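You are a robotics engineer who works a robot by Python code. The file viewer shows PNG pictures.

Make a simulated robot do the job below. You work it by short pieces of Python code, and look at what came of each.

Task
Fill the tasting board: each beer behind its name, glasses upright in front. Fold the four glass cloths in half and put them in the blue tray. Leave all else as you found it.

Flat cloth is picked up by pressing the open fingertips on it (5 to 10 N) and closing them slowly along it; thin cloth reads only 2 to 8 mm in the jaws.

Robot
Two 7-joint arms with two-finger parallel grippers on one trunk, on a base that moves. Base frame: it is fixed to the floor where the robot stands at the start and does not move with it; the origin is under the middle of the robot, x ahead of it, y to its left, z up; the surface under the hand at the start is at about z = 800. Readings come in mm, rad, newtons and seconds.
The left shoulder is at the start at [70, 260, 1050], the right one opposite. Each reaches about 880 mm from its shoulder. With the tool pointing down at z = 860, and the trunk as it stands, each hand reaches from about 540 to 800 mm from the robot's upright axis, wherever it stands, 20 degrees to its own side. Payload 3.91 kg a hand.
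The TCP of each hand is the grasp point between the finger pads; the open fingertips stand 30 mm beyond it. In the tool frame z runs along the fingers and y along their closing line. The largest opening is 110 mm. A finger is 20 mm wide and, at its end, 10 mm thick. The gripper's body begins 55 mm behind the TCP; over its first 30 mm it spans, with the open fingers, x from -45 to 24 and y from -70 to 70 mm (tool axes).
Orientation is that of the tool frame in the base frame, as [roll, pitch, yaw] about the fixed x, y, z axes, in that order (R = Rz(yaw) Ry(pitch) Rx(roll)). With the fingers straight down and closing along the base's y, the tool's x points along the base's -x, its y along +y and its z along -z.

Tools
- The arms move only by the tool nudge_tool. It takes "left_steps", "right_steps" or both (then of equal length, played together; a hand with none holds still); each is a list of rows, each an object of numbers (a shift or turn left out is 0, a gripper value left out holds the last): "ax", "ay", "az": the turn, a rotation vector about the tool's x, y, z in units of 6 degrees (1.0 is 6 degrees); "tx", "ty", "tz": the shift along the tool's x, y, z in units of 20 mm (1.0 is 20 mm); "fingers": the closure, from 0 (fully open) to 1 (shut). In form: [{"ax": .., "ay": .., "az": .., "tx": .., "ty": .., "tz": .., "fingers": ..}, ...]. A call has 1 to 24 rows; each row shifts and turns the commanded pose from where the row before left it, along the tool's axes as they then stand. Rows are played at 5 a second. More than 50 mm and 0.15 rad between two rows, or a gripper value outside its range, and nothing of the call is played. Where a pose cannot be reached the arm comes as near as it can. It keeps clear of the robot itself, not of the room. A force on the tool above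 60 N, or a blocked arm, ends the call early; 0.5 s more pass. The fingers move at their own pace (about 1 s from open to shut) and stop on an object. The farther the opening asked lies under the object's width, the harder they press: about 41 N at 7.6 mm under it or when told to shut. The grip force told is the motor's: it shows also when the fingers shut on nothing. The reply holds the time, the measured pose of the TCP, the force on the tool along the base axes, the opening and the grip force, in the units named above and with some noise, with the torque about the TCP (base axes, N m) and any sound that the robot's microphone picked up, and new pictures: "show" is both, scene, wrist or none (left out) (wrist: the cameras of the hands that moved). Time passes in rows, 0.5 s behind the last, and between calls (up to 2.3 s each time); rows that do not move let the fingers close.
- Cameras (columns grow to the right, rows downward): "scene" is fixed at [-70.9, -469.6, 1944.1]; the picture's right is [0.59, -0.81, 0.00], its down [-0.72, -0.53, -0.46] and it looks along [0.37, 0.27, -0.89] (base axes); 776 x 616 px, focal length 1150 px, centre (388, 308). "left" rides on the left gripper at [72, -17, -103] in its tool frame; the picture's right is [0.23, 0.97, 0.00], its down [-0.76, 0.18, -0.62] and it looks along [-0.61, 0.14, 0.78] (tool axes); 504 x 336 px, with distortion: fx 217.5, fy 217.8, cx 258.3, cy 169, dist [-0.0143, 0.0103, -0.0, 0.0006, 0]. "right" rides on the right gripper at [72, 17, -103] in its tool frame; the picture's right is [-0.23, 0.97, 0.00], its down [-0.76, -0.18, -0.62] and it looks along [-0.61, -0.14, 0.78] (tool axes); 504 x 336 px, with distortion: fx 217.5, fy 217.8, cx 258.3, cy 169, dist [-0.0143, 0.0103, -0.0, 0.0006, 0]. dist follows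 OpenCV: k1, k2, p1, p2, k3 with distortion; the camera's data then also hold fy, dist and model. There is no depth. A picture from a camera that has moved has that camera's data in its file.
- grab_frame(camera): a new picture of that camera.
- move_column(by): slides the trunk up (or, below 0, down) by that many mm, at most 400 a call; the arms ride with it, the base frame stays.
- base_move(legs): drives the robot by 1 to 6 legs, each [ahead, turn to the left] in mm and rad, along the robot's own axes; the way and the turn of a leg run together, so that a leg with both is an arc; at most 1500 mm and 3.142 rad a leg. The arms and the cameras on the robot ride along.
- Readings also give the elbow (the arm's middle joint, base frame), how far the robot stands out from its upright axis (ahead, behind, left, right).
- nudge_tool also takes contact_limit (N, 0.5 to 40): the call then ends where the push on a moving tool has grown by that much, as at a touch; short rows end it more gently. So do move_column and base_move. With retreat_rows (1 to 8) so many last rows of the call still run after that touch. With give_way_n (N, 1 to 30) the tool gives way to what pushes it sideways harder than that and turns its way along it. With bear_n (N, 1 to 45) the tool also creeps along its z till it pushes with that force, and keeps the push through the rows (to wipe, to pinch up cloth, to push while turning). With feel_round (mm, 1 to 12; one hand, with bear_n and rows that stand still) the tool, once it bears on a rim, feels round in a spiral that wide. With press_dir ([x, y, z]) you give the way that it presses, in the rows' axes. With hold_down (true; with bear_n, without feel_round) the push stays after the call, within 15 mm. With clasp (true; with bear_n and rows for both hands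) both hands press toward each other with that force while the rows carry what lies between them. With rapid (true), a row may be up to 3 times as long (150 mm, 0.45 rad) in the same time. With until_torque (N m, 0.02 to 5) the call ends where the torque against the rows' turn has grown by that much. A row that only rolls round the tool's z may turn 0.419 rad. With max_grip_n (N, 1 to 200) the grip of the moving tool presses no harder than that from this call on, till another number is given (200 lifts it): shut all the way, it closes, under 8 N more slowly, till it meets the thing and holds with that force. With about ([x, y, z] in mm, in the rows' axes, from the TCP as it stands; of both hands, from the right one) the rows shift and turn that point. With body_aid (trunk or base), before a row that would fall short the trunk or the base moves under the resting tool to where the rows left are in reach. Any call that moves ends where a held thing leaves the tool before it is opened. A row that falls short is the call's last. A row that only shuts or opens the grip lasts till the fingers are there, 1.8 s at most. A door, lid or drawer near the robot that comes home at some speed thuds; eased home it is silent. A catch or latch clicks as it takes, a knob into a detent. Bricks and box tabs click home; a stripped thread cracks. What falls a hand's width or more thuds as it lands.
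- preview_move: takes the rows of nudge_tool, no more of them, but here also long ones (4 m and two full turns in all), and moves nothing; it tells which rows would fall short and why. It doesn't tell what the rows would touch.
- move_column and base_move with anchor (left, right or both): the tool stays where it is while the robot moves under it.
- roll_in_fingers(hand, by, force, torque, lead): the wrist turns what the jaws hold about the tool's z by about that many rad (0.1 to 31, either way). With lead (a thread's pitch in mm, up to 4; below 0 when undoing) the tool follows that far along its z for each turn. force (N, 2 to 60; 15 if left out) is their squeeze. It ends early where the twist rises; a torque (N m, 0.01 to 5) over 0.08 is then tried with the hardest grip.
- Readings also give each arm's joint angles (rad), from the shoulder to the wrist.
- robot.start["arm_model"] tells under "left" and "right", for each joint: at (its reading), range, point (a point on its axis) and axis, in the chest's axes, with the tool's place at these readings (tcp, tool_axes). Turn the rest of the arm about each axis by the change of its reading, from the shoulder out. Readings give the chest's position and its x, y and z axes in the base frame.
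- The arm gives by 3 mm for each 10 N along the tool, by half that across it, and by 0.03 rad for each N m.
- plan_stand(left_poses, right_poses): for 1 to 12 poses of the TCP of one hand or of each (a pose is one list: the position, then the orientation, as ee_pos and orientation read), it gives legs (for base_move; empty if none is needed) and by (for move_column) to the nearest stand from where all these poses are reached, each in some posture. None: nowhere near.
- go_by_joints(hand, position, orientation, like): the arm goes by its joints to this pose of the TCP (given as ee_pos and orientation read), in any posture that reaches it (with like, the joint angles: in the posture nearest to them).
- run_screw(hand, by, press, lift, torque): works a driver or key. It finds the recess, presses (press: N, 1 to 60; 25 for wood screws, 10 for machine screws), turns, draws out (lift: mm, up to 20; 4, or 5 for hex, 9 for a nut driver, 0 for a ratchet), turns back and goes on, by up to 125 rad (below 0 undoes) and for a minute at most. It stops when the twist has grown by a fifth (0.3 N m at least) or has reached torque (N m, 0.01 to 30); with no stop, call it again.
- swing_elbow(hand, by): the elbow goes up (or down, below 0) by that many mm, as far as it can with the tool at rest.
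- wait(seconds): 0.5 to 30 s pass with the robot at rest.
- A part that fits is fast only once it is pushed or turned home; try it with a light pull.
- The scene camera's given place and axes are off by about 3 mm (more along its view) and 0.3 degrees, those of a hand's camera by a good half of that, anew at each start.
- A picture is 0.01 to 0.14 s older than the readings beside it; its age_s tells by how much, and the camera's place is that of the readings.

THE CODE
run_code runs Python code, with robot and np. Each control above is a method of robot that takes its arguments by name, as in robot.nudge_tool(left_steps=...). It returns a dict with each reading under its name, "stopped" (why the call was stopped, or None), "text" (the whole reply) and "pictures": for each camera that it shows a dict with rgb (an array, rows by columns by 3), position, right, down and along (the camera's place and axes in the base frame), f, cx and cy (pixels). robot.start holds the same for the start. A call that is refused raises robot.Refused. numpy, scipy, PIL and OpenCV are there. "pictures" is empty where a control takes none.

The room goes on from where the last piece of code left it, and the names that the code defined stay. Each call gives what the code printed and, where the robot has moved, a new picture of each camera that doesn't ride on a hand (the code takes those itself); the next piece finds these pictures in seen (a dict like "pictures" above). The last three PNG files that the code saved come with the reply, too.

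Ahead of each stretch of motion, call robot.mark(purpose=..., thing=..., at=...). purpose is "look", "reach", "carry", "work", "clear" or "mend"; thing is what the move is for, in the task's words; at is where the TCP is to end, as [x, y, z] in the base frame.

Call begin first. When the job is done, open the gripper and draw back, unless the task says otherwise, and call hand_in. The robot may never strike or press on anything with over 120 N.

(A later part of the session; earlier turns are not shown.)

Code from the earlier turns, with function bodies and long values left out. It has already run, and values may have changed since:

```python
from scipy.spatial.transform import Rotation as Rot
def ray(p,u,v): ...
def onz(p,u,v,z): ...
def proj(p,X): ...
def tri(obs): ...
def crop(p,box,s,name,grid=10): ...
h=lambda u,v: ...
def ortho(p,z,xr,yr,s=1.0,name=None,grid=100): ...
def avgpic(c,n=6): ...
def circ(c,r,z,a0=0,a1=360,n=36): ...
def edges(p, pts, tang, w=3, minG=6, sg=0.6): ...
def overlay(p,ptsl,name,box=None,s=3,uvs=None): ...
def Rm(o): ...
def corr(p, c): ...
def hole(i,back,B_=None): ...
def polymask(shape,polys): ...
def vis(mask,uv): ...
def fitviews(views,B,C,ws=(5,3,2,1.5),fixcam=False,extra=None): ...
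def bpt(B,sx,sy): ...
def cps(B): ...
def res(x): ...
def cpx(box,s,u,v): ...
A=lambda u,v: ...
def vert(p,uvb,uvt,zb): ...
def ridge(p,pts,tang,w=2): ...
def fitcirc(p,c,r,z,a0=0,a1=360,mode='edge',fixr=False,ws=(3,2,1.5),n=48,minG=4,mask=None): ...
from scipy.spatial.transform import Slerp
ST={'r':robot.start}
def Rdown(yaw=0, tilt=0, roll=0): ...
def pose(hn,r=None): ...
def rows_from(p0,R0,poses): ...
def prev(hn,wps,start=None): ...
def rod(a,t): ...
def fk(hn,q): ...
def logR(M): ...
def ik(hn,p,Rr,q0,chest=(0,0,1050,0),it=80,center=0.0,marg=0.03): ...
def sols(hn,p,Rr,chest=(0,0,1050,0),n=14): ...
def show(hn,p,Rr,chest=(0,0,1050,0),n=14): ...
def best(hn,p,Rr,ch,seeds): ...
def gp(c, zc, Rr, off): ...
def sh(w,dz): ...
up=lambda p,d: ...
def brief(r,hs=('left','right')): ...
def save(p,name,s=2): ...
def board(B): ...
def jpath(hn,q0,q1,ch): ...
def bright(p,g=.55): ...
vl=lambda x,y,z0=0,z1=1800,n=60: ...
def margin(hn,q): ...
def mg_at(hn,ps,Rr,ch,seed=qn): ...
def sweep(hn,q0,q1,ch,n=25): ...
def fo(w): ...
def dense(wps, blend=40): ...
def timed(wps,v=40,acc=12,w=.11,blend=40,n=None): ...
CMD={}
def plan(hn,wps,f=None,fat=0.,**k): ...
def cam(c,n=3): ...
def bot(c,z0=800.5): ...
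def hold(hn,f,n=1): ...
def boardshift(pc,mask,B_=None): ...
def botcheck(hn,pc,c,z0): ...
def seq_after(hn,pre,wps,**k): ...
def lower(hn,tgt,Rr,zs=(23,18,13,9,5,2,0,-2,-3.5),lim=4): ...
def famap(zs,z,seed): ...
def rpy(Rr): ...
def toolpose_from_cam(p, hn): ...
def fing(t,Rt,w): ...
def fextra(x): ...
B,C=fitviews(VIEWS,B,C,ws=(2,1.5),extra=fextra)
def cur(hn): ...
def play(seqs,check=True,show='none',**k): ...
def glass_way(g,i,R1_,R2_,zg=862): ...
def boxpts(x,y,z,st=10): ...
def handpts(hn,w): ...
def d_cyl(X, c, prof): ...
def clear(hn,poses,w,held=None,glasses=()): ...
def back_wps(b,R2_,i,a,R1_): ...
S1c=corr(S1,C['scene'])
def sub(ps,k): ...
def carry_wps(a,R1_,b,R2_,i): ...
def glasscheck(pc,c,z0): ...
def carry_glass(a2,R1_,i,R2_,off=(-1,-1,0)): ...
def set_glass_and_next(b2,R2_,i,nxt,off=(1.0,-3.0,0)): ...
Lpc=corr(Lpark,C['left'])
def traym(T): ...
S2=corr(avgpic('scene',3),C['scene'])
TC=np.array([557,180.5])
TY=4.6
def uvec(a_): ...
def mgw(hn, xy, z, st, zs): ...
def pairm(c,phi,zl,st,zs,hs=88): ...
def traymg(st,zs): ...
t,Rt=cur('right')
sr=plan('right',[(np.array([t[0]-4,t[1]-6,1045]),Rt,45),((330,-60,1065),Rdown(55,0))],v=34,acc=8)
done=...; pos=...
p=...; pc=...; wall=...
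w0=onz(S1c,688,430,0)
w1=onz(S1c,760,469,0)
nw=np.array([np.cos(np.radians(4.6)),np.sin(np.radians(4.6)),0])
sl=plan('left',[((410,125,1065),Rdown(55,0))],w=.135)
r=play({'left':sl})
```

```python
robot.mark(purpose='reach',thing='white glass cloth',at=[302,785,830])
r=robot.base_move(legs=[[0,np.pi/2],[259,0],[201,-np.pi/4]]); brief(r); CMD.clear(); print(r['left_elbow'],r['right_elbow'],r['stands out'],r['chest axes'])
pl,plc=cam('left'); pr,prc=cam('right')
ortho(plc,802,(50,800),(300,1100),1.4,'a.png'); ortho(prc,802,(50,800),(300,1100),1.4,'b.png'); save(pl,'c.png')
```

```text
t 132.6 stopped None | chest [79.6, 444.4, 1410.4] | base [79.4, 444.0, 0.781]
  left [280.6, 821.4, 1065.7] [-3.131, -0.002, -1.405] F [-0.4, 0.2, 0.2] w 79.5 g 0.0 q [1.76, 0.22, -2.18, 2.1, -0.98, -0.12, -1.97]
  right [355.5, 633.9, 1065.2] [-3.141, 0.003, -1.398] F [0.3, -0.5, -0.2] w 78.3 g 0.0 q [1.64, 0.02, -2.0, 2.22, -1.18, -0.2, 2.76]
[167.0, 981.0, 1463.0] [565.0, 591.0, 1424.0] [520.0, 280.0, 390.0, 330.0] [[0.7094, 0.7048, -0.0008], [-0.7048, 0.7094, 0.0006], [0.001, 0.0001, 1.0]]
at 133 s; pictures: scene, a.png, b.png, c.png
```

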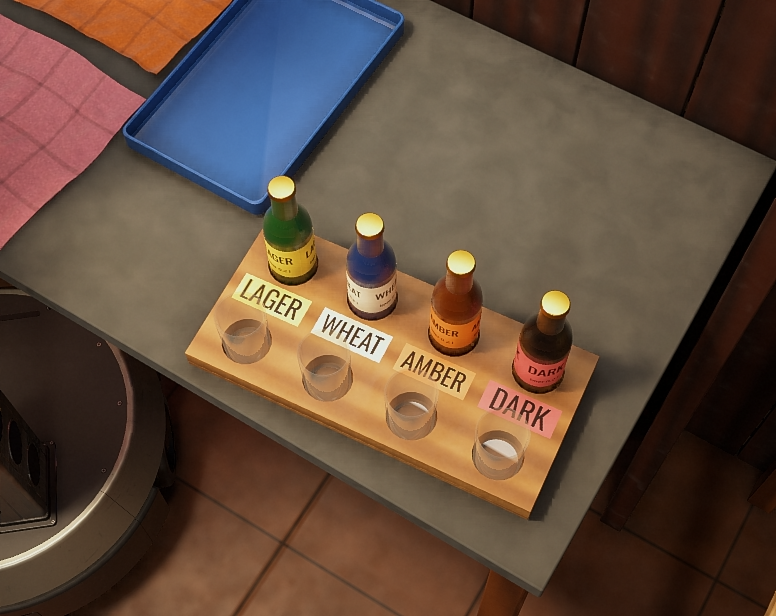

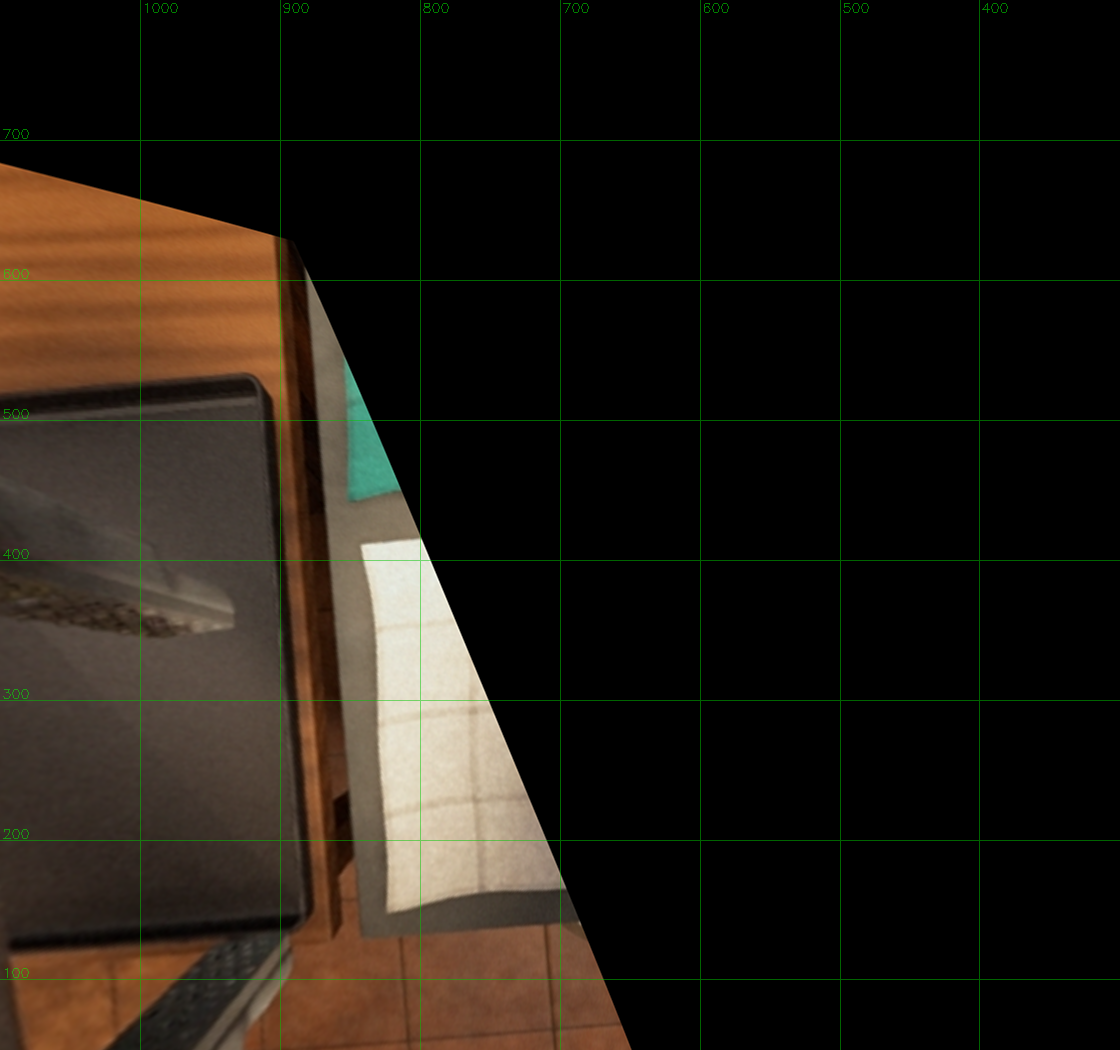

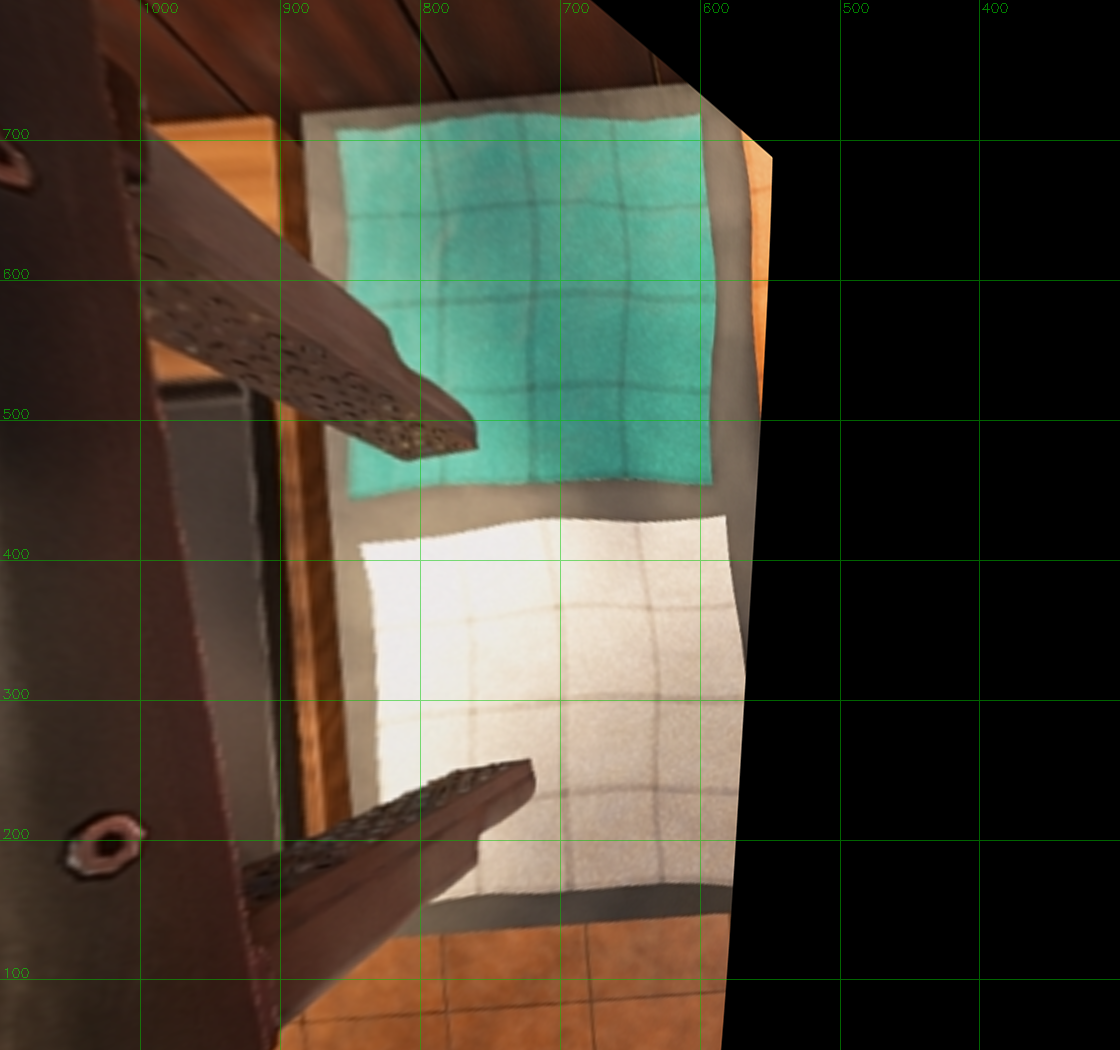

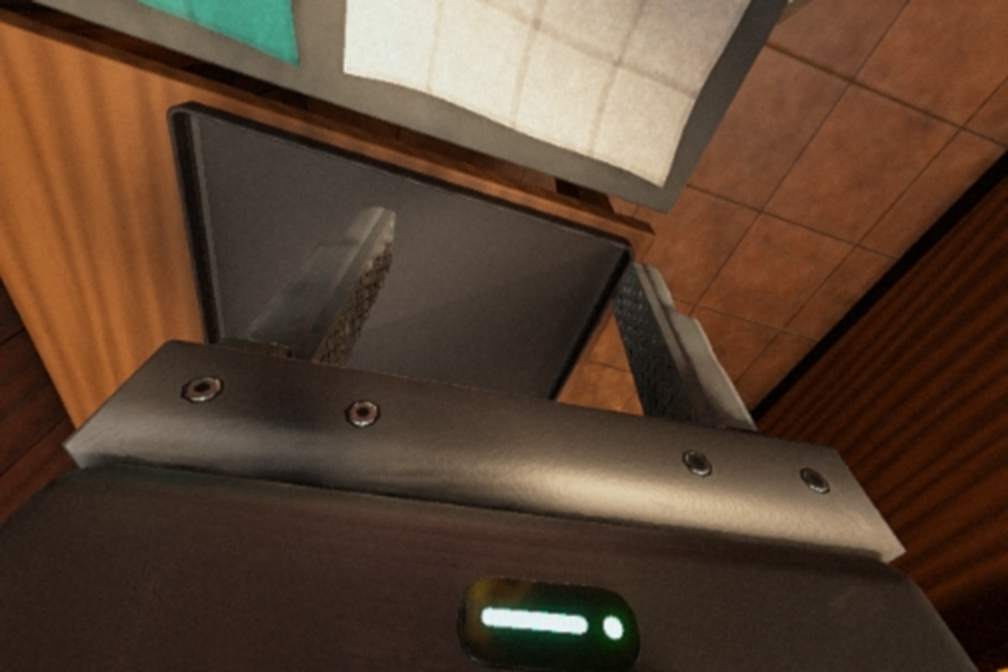

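```python
print('rear counter foot',onz(plc,*h(880,275),0),onz(plc,*h(1000,160),0),'leg',onz(plc,*h(560,180),0))
PL={'left':np.array([288.7,787.]),'right':np.array([299.3,611.])}
def pinch_poses(PL,z):
    u=PL['left']-PL['right']; ph=np.degrees(np.arctan2(u[1],u[0])); return {hn:(np.array([*PL[hn],z]),Rdown(ph)) for hn in PL},ph
def both(wl,wr,f=None,fat=0.,**k):
    n=max(len(plan('left',wl,**k)),len(plan('right',wr,**k)))
    return {'left':plan('left',wl,f=f,fat=fat,n=n,**k),'right':plan('right',wr,f=f,fat=fat,n=n,**k)}
PP,ph=pinch_poses(PL,839); print(ph)
robot.mark(purpose='reach',thing='white glass cloth',at=PP['left'][0].tolist())
r=robot.move_column(by=-40); brief(r); CMD.clear()
s=both(*[[(up(PP[hn][0],60),PP[hn][1],40),PP[hn]] for hn in ('left','right')],f=fo(50),v=36,acc=9)
r=play(s,max_grip_n=200); print(r['left_elbow'],r['right_elbow'])
pl,plc=cam('left'); pr,prc=cam('right')
ln=np.array([[*(PL['right']+(PL['left']-PL['right'])*t_),803] for t_ in np.linspace(-.25,1.25,31)])
overlay(plc,[ln],'a.png',s=2); overlay(prc,[ln],'b.png',s=2)
```

```text
rear counter foot [-970.5  949.9    0. ] [-958.6  590.     0. ] leg [  60.9 1070.     0. ]
93.44660524379606
t 133.8 stopped None | chest [78.0, 443.9, 1368.1] | base [79.4, 444.0, 0.781]
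  left [279.5, 821.1, 1026.9] [-3.131, 0.0, -1.405] F [-0.1, 0.1, 0.1] w 79.5 g 0.0 q [1.76, 0.22, -2.17, 2.11, -0.99, -0.12, -1.96]
  right [354.4, 633.8, 1026.3] [-3.14, 0.005, -1.398] F [-0.1, -0.2, 0.2] w 78.3 g 0.0 q [1.65, 0.02, -2.0, 2.23, -1.18, -0.2, 2.76]
t 136.3 stopped None | chest [78.2, 445.0, 1371.1] | base [79.6, 444.2, 0.781]
  left [289.1, 787.7, 838.1] [-3.14, -0.002, -1.51] F [0.0, 0.6, 0.0] w 49.6 g 0.1 q [1.28, 0.12, -2.22, 1.66, -0.91, -0.34, -2.34]
  right [299.3, 611.5, 838.2] [-3.14, -0.002, -1.504] F [-0.2, -0.3, 0.3] w 50.5 g 0.1 q [1.12, -0.04, -2.14, 1.82, -1.14, -0.57, 2.59]
  ! left joints allow a turn about the tool's z of: [0.698, -5.585]
  ! right joints allow a turn about the tool's z of: [0.524, -5.76]
   err left [ 0.4  0.7 -0.9] [-0.002, -0.002, 0.001] rows 10
   err right [ 0.   0.5 -0.8] [-0.002, -0.002, 0.007] rows 10
[184.0, 945.0, 1245.0] [517.0, 573.0, 1191.0]
at 136 s; pictures: scene, a.png, b.png
```

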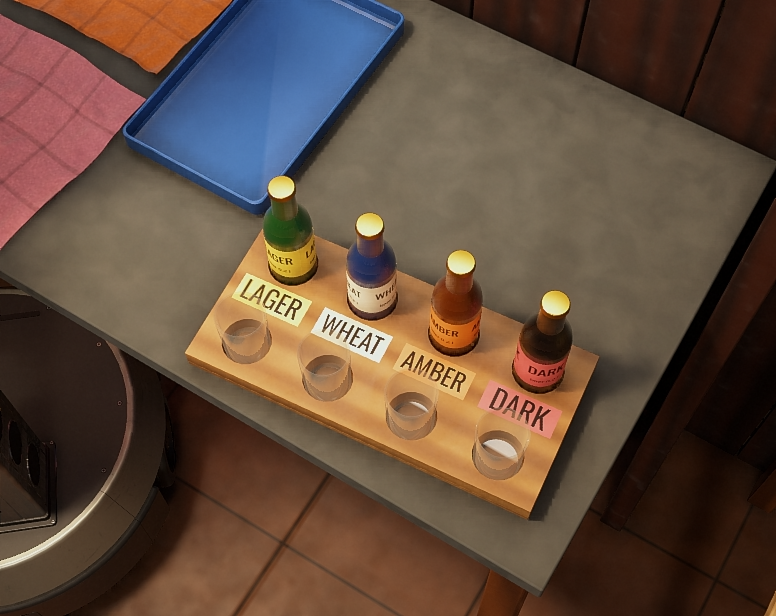

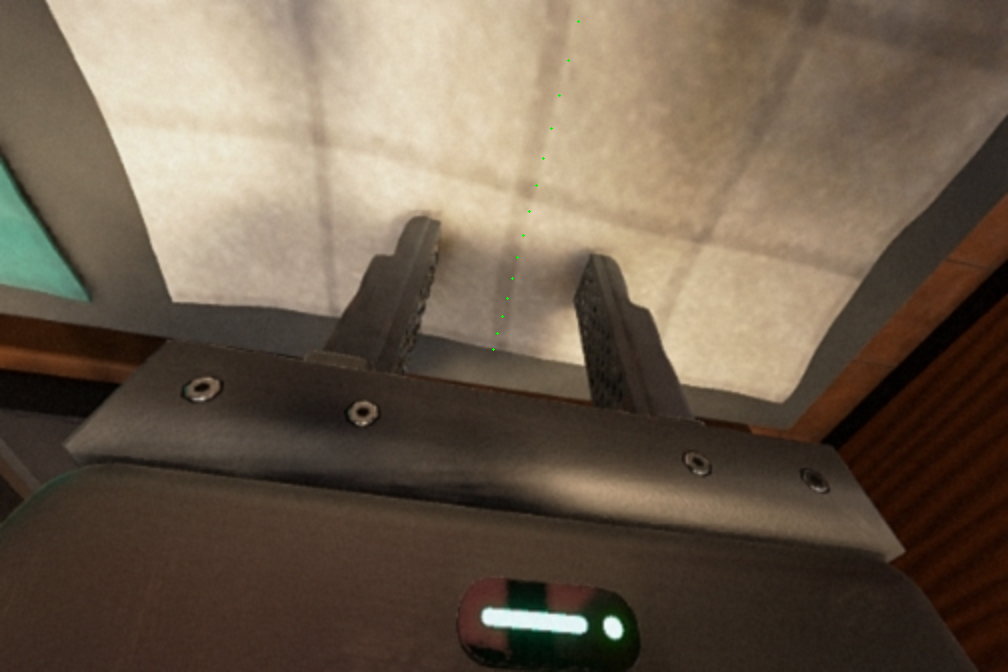

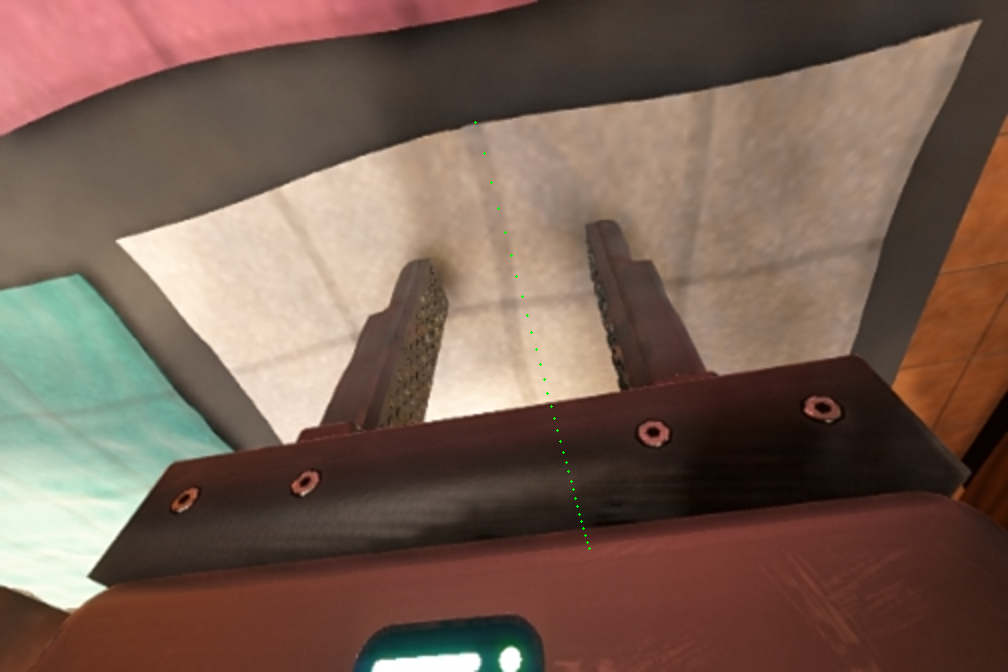

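```python
def pinch(thing,w0=50,force=7,still=5):
    ws=[w0]*still+list(np.linspace(w0,0,11)[1:])+[0]*2
    rows=[{'fingers':float(fo(w))} for w in ws]
    robot.mark(purpose='work',thing=thing,at=up(cur('left')[0],-7).tolist())
    r=robot.nudge_tool(left_steps=rows,right_steps=rows,bear_n=force); brief(r)
    for hn in ('left','right'):
        c=CMD[hn]; CMD[hn]=(np.array([c[0][0],c[0][1],r[hn+'_ee_pos'][2]]),c[1])
    return r
r=pinch('white glass cloth')
pl,plc=cam('left'); pr,prc=cam('right'); save(pl,'a.png'); save(pr,'b.png')
```

```text
t 146.5 stopped None | chest [78.5, 443.8, 1371.1] | base [79.6, 444.3, 0.781]
  left [291.0, 786.8, 831.2] [-3.131, -0.002, -1.513] F [3.4, 0.1, 7.6] w 2.0 g 41.1 q [1.27, 0.12, -2.22, 1.64, -0.89, -0.35, -2.36]
  right [299.1, 611.1, 830.6] [-3.141, 0.0, -1.508] F [0.0, -0.8, 6.6] w 2.0 g 40.6 q [1.1, -0.04, -2.15, 1.8, -1.13, -0.58, 2.56]
  ! left joints allow a turn about the tool's z of: [0.698, -5.585]
  ! right joints allow a turn about the tool's z of: [0.524, -5.76]
at 147 s; pictures: scene, a.png, b.png
```

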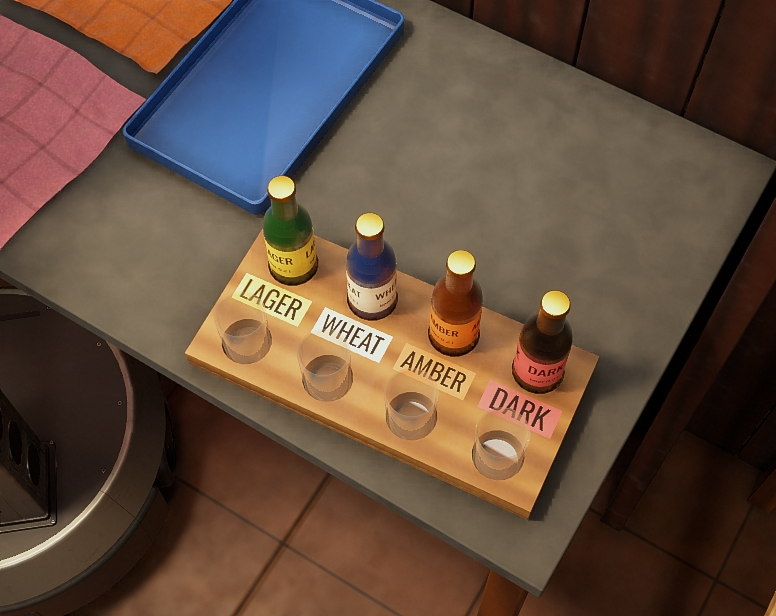

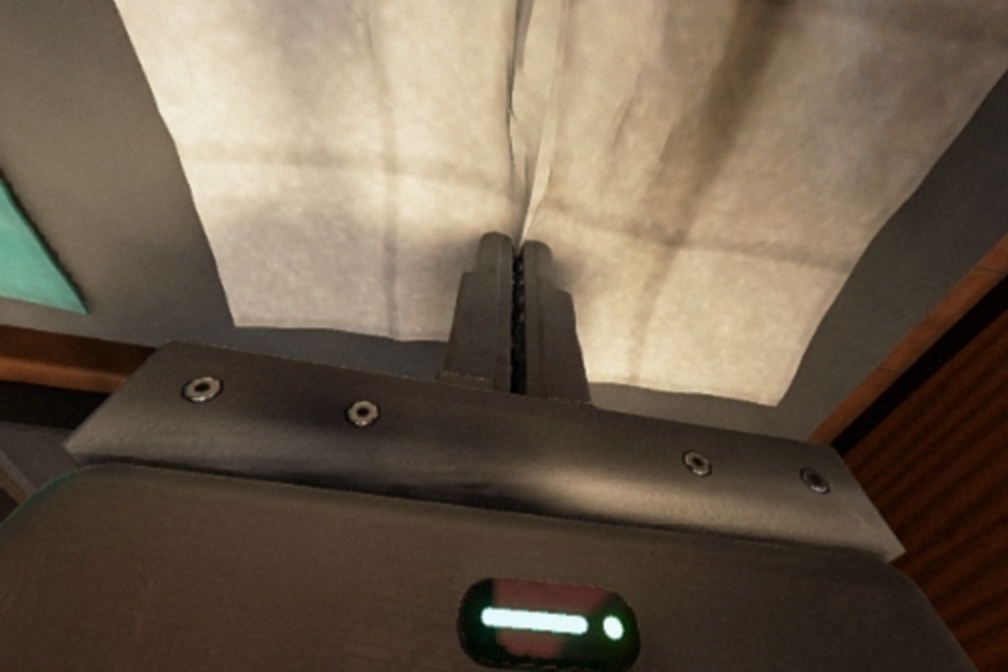

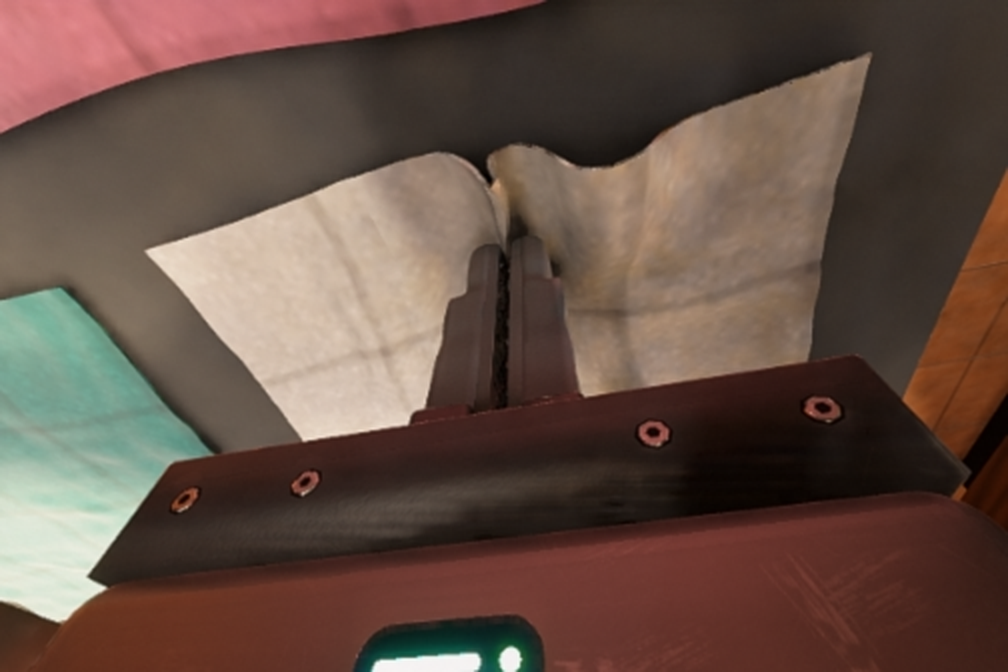

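```python
ortho(plc,802,(130,470),(520,880),2.5,'a.png',grid=50); ortho(prc,802,(130,470),(520,880),2.5,'b.png',grid=50); crop(prc,(200,50,330,150),8,'c.png')
```

```text
at 147 s; pictures: a.png, b.png, c.png
```

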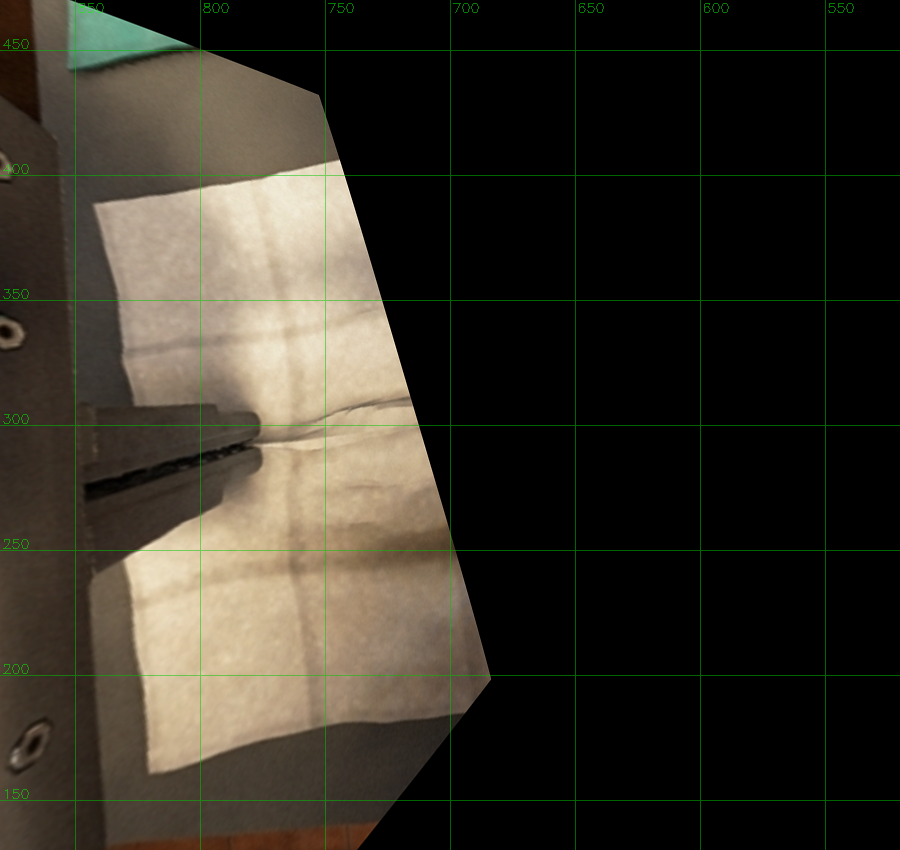

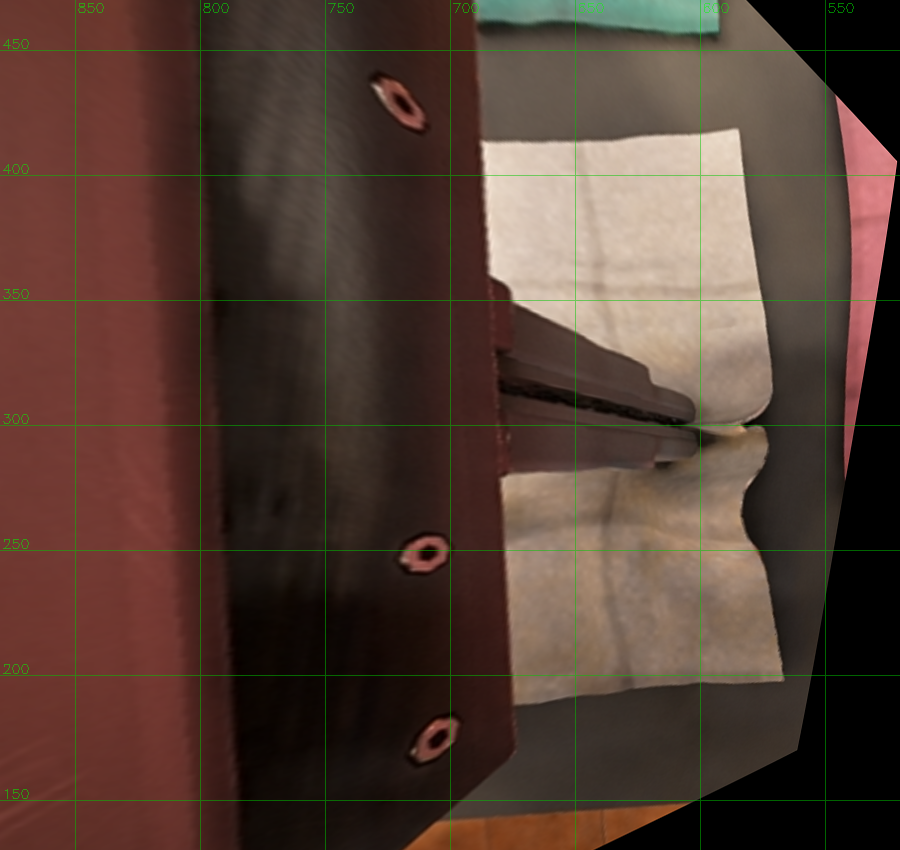

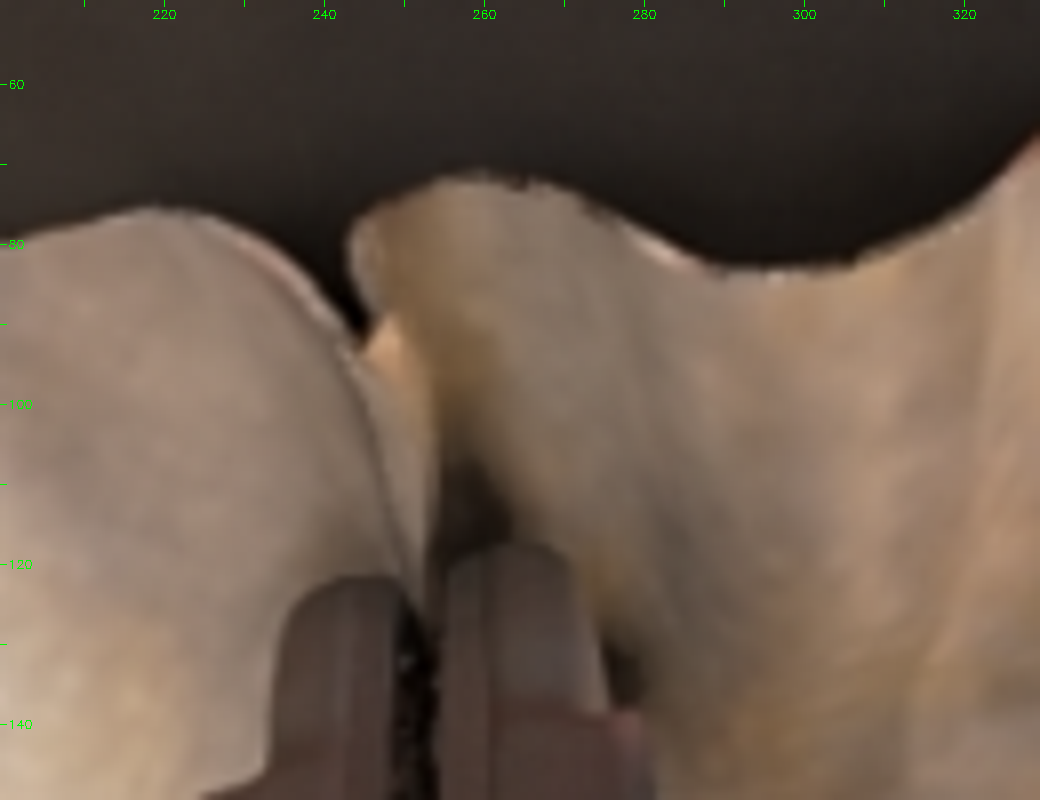

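```python
def basepose():
    b_=ST['r']['robot x, y, heading']; return np.array(b_[:2]),np.degrees(b_[2])
def pairposes(c,phi,z,hs,roll=0):
    return {hn:(np.array([*(np.array(c)+s*hs*uvec(phi)),z]),Rdown(phi,0,roll)) for hn,s in (('left',1),('right',-1))}
def pairstate():
    l,r_=cur('left')[0],cur('right')[0]; u=l-r_; return (l+r_)[:2]/2,np.degrees(np.arctan2(u[1],u[0])),(l[2]+r_[2])/2,np.linalg.norm(u[:2])/2
def pairpath(wps,hs,v=28,acc=7,w=.1,n=None,blend=40):
    # wps: list of (centre xy, phi, z, roll[, blend]); the pair moves as one rigid thing
    c,phi,z,_=pairstate(); R0_=cur('left')[1]
    W=[(np.array([*c,z]),R0_)]+[(np.array([*x[0],x[2]]),Rdown(x[1],0,x[3]),*x[4:]) for x in wps]
    ps,U=timed(W,v=v,acc=acc,w=w,n=n,blend=blend)
    return {hn:[(p_-s*hs*Rr[:,0],Rr,None) for p_,Rr in ps] for hn,s in (('left',1),('right',-1))}
c,phi,z,hs=pairstate(); bp,hd=basepose(); print(c,phi,z,hs,bp,hd)
cc=bp+420*uvec(hd)
s=pairpath([(c,phi,z+125,0,50),(cc,hd+46,1000,0)],hs,v=24,acc=6)
robot.mark(purpose='work',thing='white glass cloth',at=s['left'][-1][0].tolist())
r=play(s); print(r['left_elbow'],r['right_elbow'])
pl,plc=cam('left'); pr,prc=cam('right'); save(pl,'a.png'); save(pr,'b.png')
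```

```text
[294. 699.] 93.44660524379606 830.9000000000001 88.15945780232545 [ 79.6 444.3] 44.748003799717296
t 149.5 stopped None | chest [79.1, 444.5, 1370.5] | base [79.6, 444.2, 0.781]
  left [377.3, 828.3, 997.6] [-3.138, 0.0, -1.553] F [-0.3, -1.4, -0.1] w 2.0 g 40.7 q [1.61, 0.1, -2.05, 1.67, -1.09, -0.0, -2.34]
  right [379.4, 652.7, 997.4] [3.14, -0.002, -1.555] F [-0.2, 1.0, 0.1] w 2.0 g 41.3 q [1.57, 0.07, -2.02, 2.09, -1.18, -0.22, 2.74]
  ! left joints allow a turn about the tool's z of: [0.698, -5.411]
  ! right joints allow a turn about the tool's z of: [0.175, -5.76]
   err left [ 0.6  0.2 -2.4] [0.0, -0.004, 0.005] rows 13
   err right [ 0.4  0.9 -2.6] [-0.002, 0.002, 0.003] rows 13
[208.0, 952.0, 1372.0] [580.0, 578.0, 1357.0]
at 150 s; pictures: scene, a.png, b.png
```

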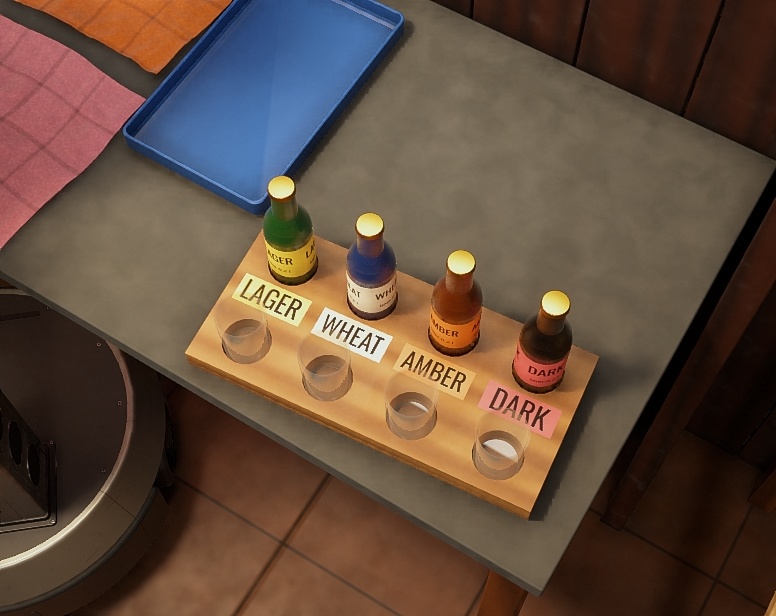

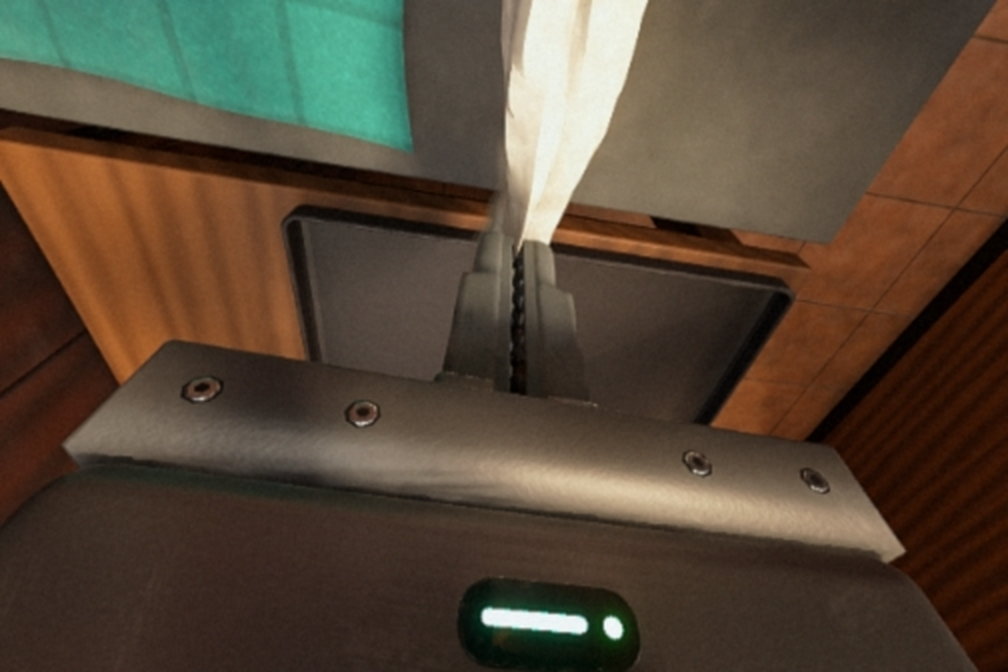

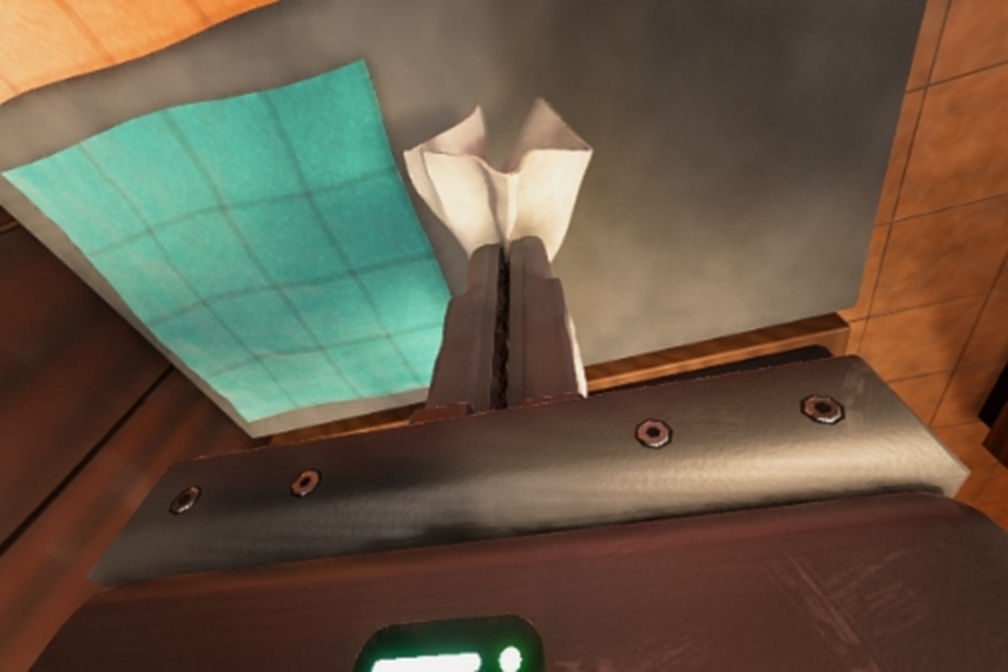

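```python
def turn_to(h_):
    bp,hd=basepose(); old={hn:cur(hn) for hn in ('left','right')}; meas={hn:pose(hn) for hn in old}
    r=robot.base_move(legs=[[0,float(np.radians(h_-hd))]]); brief(r); CMD.clear(); print(r['left_elbow'],r['right_elbow']); return r
CMD.clear()
robot.mark(purpose='carry',thing='white glass cloth',at=[645,190,850])
r=turn_to(-36)
pl,plc=cam('left'); pr,prc=cam('right'); save(pl,'a.png'); save(pr,'b.png'); ps_=avgpic('scene',3); crop(ps_,(0,0,420,260),3,'c.png')
```

```text
t 153.8 stopped None | chest [79.4, 445.5, 1370.5] | base [81.1, 447.0, -0.649]
  left [500.7, 203.7, 997.0] [-3.136, -0.004, -2.99] F [-2.0, 0.0, -0.2] w 2.0 g 40.3 q [1.61, 0.09, -2.05, 1.67, -1.09, -0.0, -2.35]
  right [327.5, 177.1, 997.4] [3.142, 0.0, -2.991] F [1.9, 0.3, 0.0] w 2.0 g 40.8 q [1.57, 0.07, -2.02, 2.09, -1.18, -0.22, 2.75]
[600.0, 389.0, 1371.0] [281.0, -32.0, 1357.0]
at 154 s; pictures: scene, a.png, b.png, c.png
```

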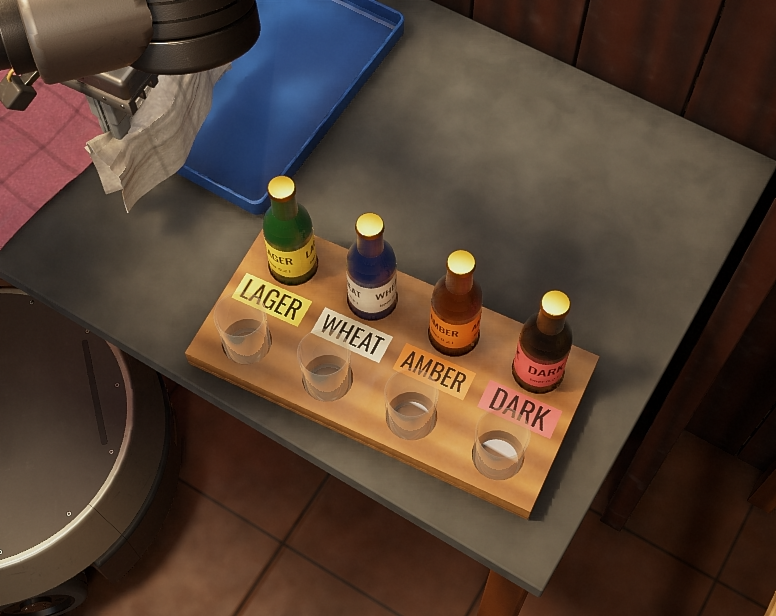

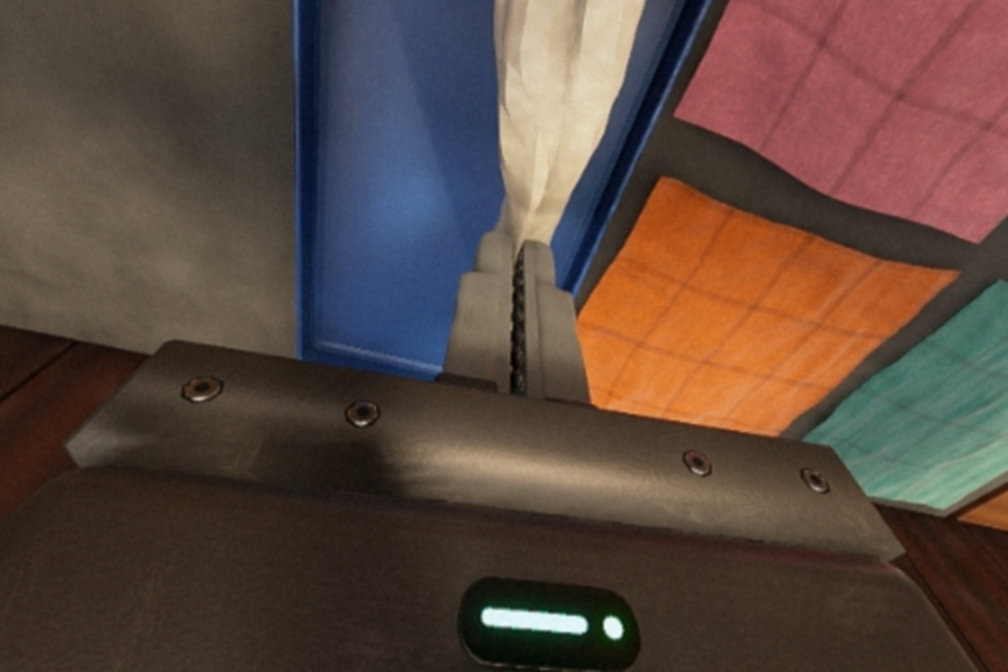

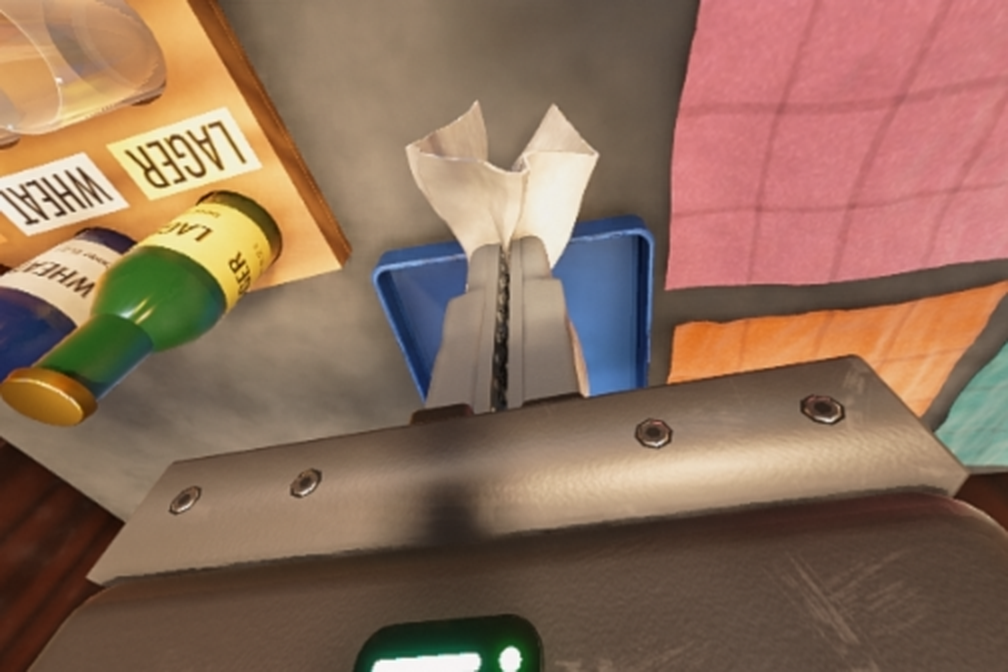

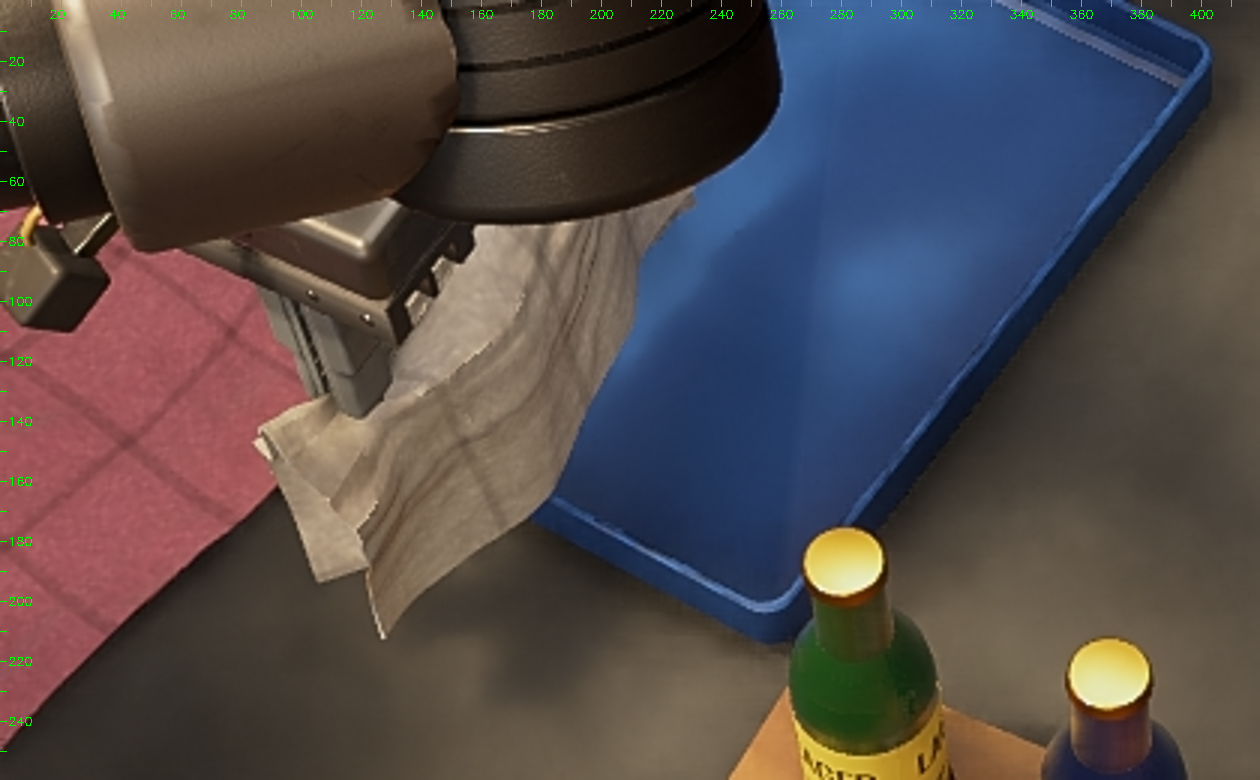

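```python
Ss=corr(ps_,C['scene'])
print(tri([(Ss,127.3,212),(prc,*h(476,100))]),tri([(Ss,105.5,193),(prc,*h(553,104))]))
print('flare',tri([(Ss,119,176),(prc,*h(406,148))]),tri([(Ss,86,142),(prc,*h(598,153))]))
print('floor',tri([(S2,*cpx((130,0),4,1057,116)),(Lpc,*cpx((170,30),5,100,742))]))
nT=uvec(TY+90); uT=uvec(TY)
def tipway(pts,du=0):
    # pts: (n, z of fingertips, roll[, blend]) -> TCP waypoints for pairpath
    o=[]
    for x in pts:
        Rr=Rdown(TY,0,x[2]); t=np.array([*(TC+x[0]*nT+du*uT),x[1]])-30*Rr[:,2]; o.append((t[:2],TY,t[2],x[2],*x[3:]))
    return o
c,phi,z,hs=pairstate(); print(c,phi,z,hs)
def prevpair(s):
    return robot.preview_move(**{hn+'_steps':rows_from(*cur(hn),s[hn]) for hn in s})['text']
for ro,re in ((-15,-15),(-20,-20),(-25,-25),(-20,-30)):
    s=pairpath(tipway([(-95,972,ro,30),(-100,935,ro,20),(-30,905,ro),(20,858,re),(54,822,re)]),hs,v=24,acc=6)
    print(ro,re,len(s['left']),prevpair(s),clear('right',s['right'],2))
```

```text
(array([294.9, 161.4, 864.8]), [0.8, 0.8]) (array([299.7, 198.6, 863.2]), [0.6, 0.6])
flare (array([291.9, 145.7, 953.2]), [0.9, 0.9]) (array([303.8, 208.5, 943.8]), [3.5, 3.5])
floor (array([706.8,  99.3, 825.7]), [2.6, 2.6])
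[414.1 190.4] 8.731246666003981 997.2 87.61535253595684
-15 -15 20 right hand would fall short: row 19 (row 19: the arm would meet the robot's body; short by 4.0 mm and 0.0 rad; no clear posture reaches the last pose from here; it does with the base 200.0 mm ahead and 0.0 to the left; it does with the tool turned by [0.017, -0.244, 0.07] rad about the base axes; with body_aid the robot looks for a place from which the rows are in reach) {'b0': 96, 'b1': 148, 'b2': 228, 'b3': 318, 'part': 448}
-20 -20 20 right hand would fall short: row 17, 19 (row 17: the arm would meet the robot's body; short by 11.0 mm and 0.0 rad; no clear posture reaches the last pose from here; it does with the base 200.0 mm ahead and 0.0 to the left; it does with the tool turned by [0.017, -0.244, 0.087] rad about the base axes; with body_aid the robot looks for a place from which the rows are in reach) {'b0': 97, 'b1': 156, 'b2': 237, 'b3': 327, 'part': 457}
-25 -25 20 right hand would fall short: row 16, 17, 18, 19, 20 (row 16: the arm would meet the robot's body; short by 13.0 mm and 0.0 rad; no clear posture reaches the last pose from here; it does with the tool turned by [0.017, -0.244, 0.105] rad about the base axes; with body_aid the robot looks for a place from which the rows are in reach) {'b0': 98, 'b1': 160, 'b2': 244, 'b3': 334, 'part': 466}
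-20 -30 21 right hand would fall short: row 17, 18, 19, 20, 21 (row 17: joint 2, 5 at its end (1 is at the shoulder); short by 23.0 mm and 0.052 rad; no clear posture reaches the last pose from here; it does with the tool turned by [0.017, -0.227, 0.122] rad about the base axes; with body_aid the robot looks for a place from which the rows are in reach) {'b0': 97, 'b1': 158, 'b2': 240, 'b3': 329, 'part': 457}
at 154 s; pictures: scene
```

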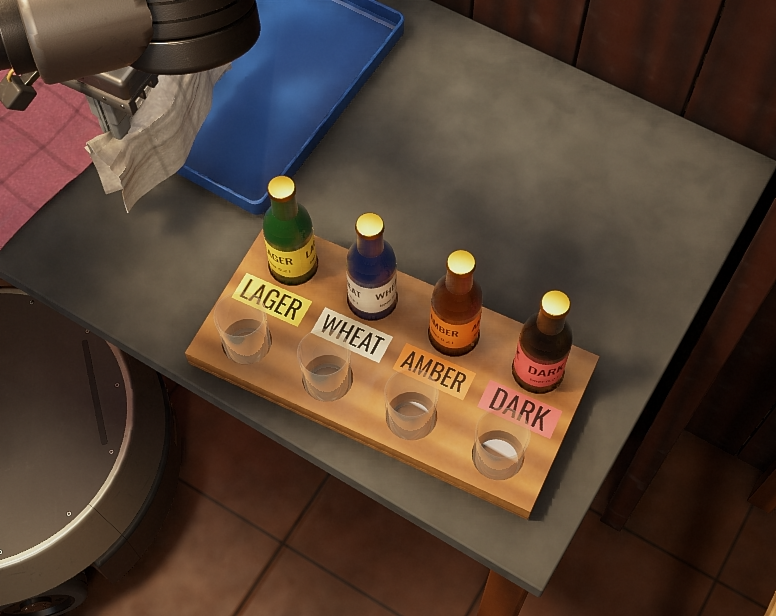

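```python
def tippath(pts,hs,v=24,acc=6,n=None,du=0,ty=None):
    # pts: (n, z of fingertips, roll left, roll right[, blend]); both fingertips keep their spacing
    ty=TY if ty is None else ty
    tips={hn:cur(hn)[0]+30*cur(hn)[1][:,2] for hn in ('left','right')}; u=tips['left']-tips['right']; ph0=np.degrees(np.arctan2(u[1],u[0]))
    W=[((tips['left']+tips['right'])/2,Rdown(ph0))]+[(np.array([*(TC+x[0]*nT+du*uT),x[1]]),Rdown(ty),*x[4:]) for x in pts]
    ps,U=timed(W,v=v,acc=acc,n=n); out={}
    for hn,s,k in (('left',1,2),('right',-1,3)):
        Rs=Slerp(np.arange(len(W)),Rot.from_matrix([cur(hn)[1]]+[Rdown(ty,0,x[k]) for x in pts]))(U).as_matrix()
        out[hn]=[(p_-s*hs*Rr[:,0]-30*Rh[:,2],Rh,None) for (p_,Rr),Rh in zip(ps,Rs)]
    return out
for rl,rr_,du in ((-25,-12,0),(-25,-8,0),(-25,-4,0),(-25,0,0),(-25,-12,-10)):
    s=tippath([(-92,965,-15,-10,30),(-100,925,-18,-12,20),(-30,895,-22,-12),(18,855,rl,rr_),(54,821,rl,rr_)],hs,du=du)
    print(rl,rr_,du,len(s['left']),prevpair(s)[:160])
```

```text
-25 -12 0 20 every row is in reach
-25 -8 0 20 every row is in reach
-25 -4 0 20 every row is in reach
-25 0 0 20 every row is in reach
-25 -12 -10 20 every row is in reach
at 154 s; pictures: scene
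```

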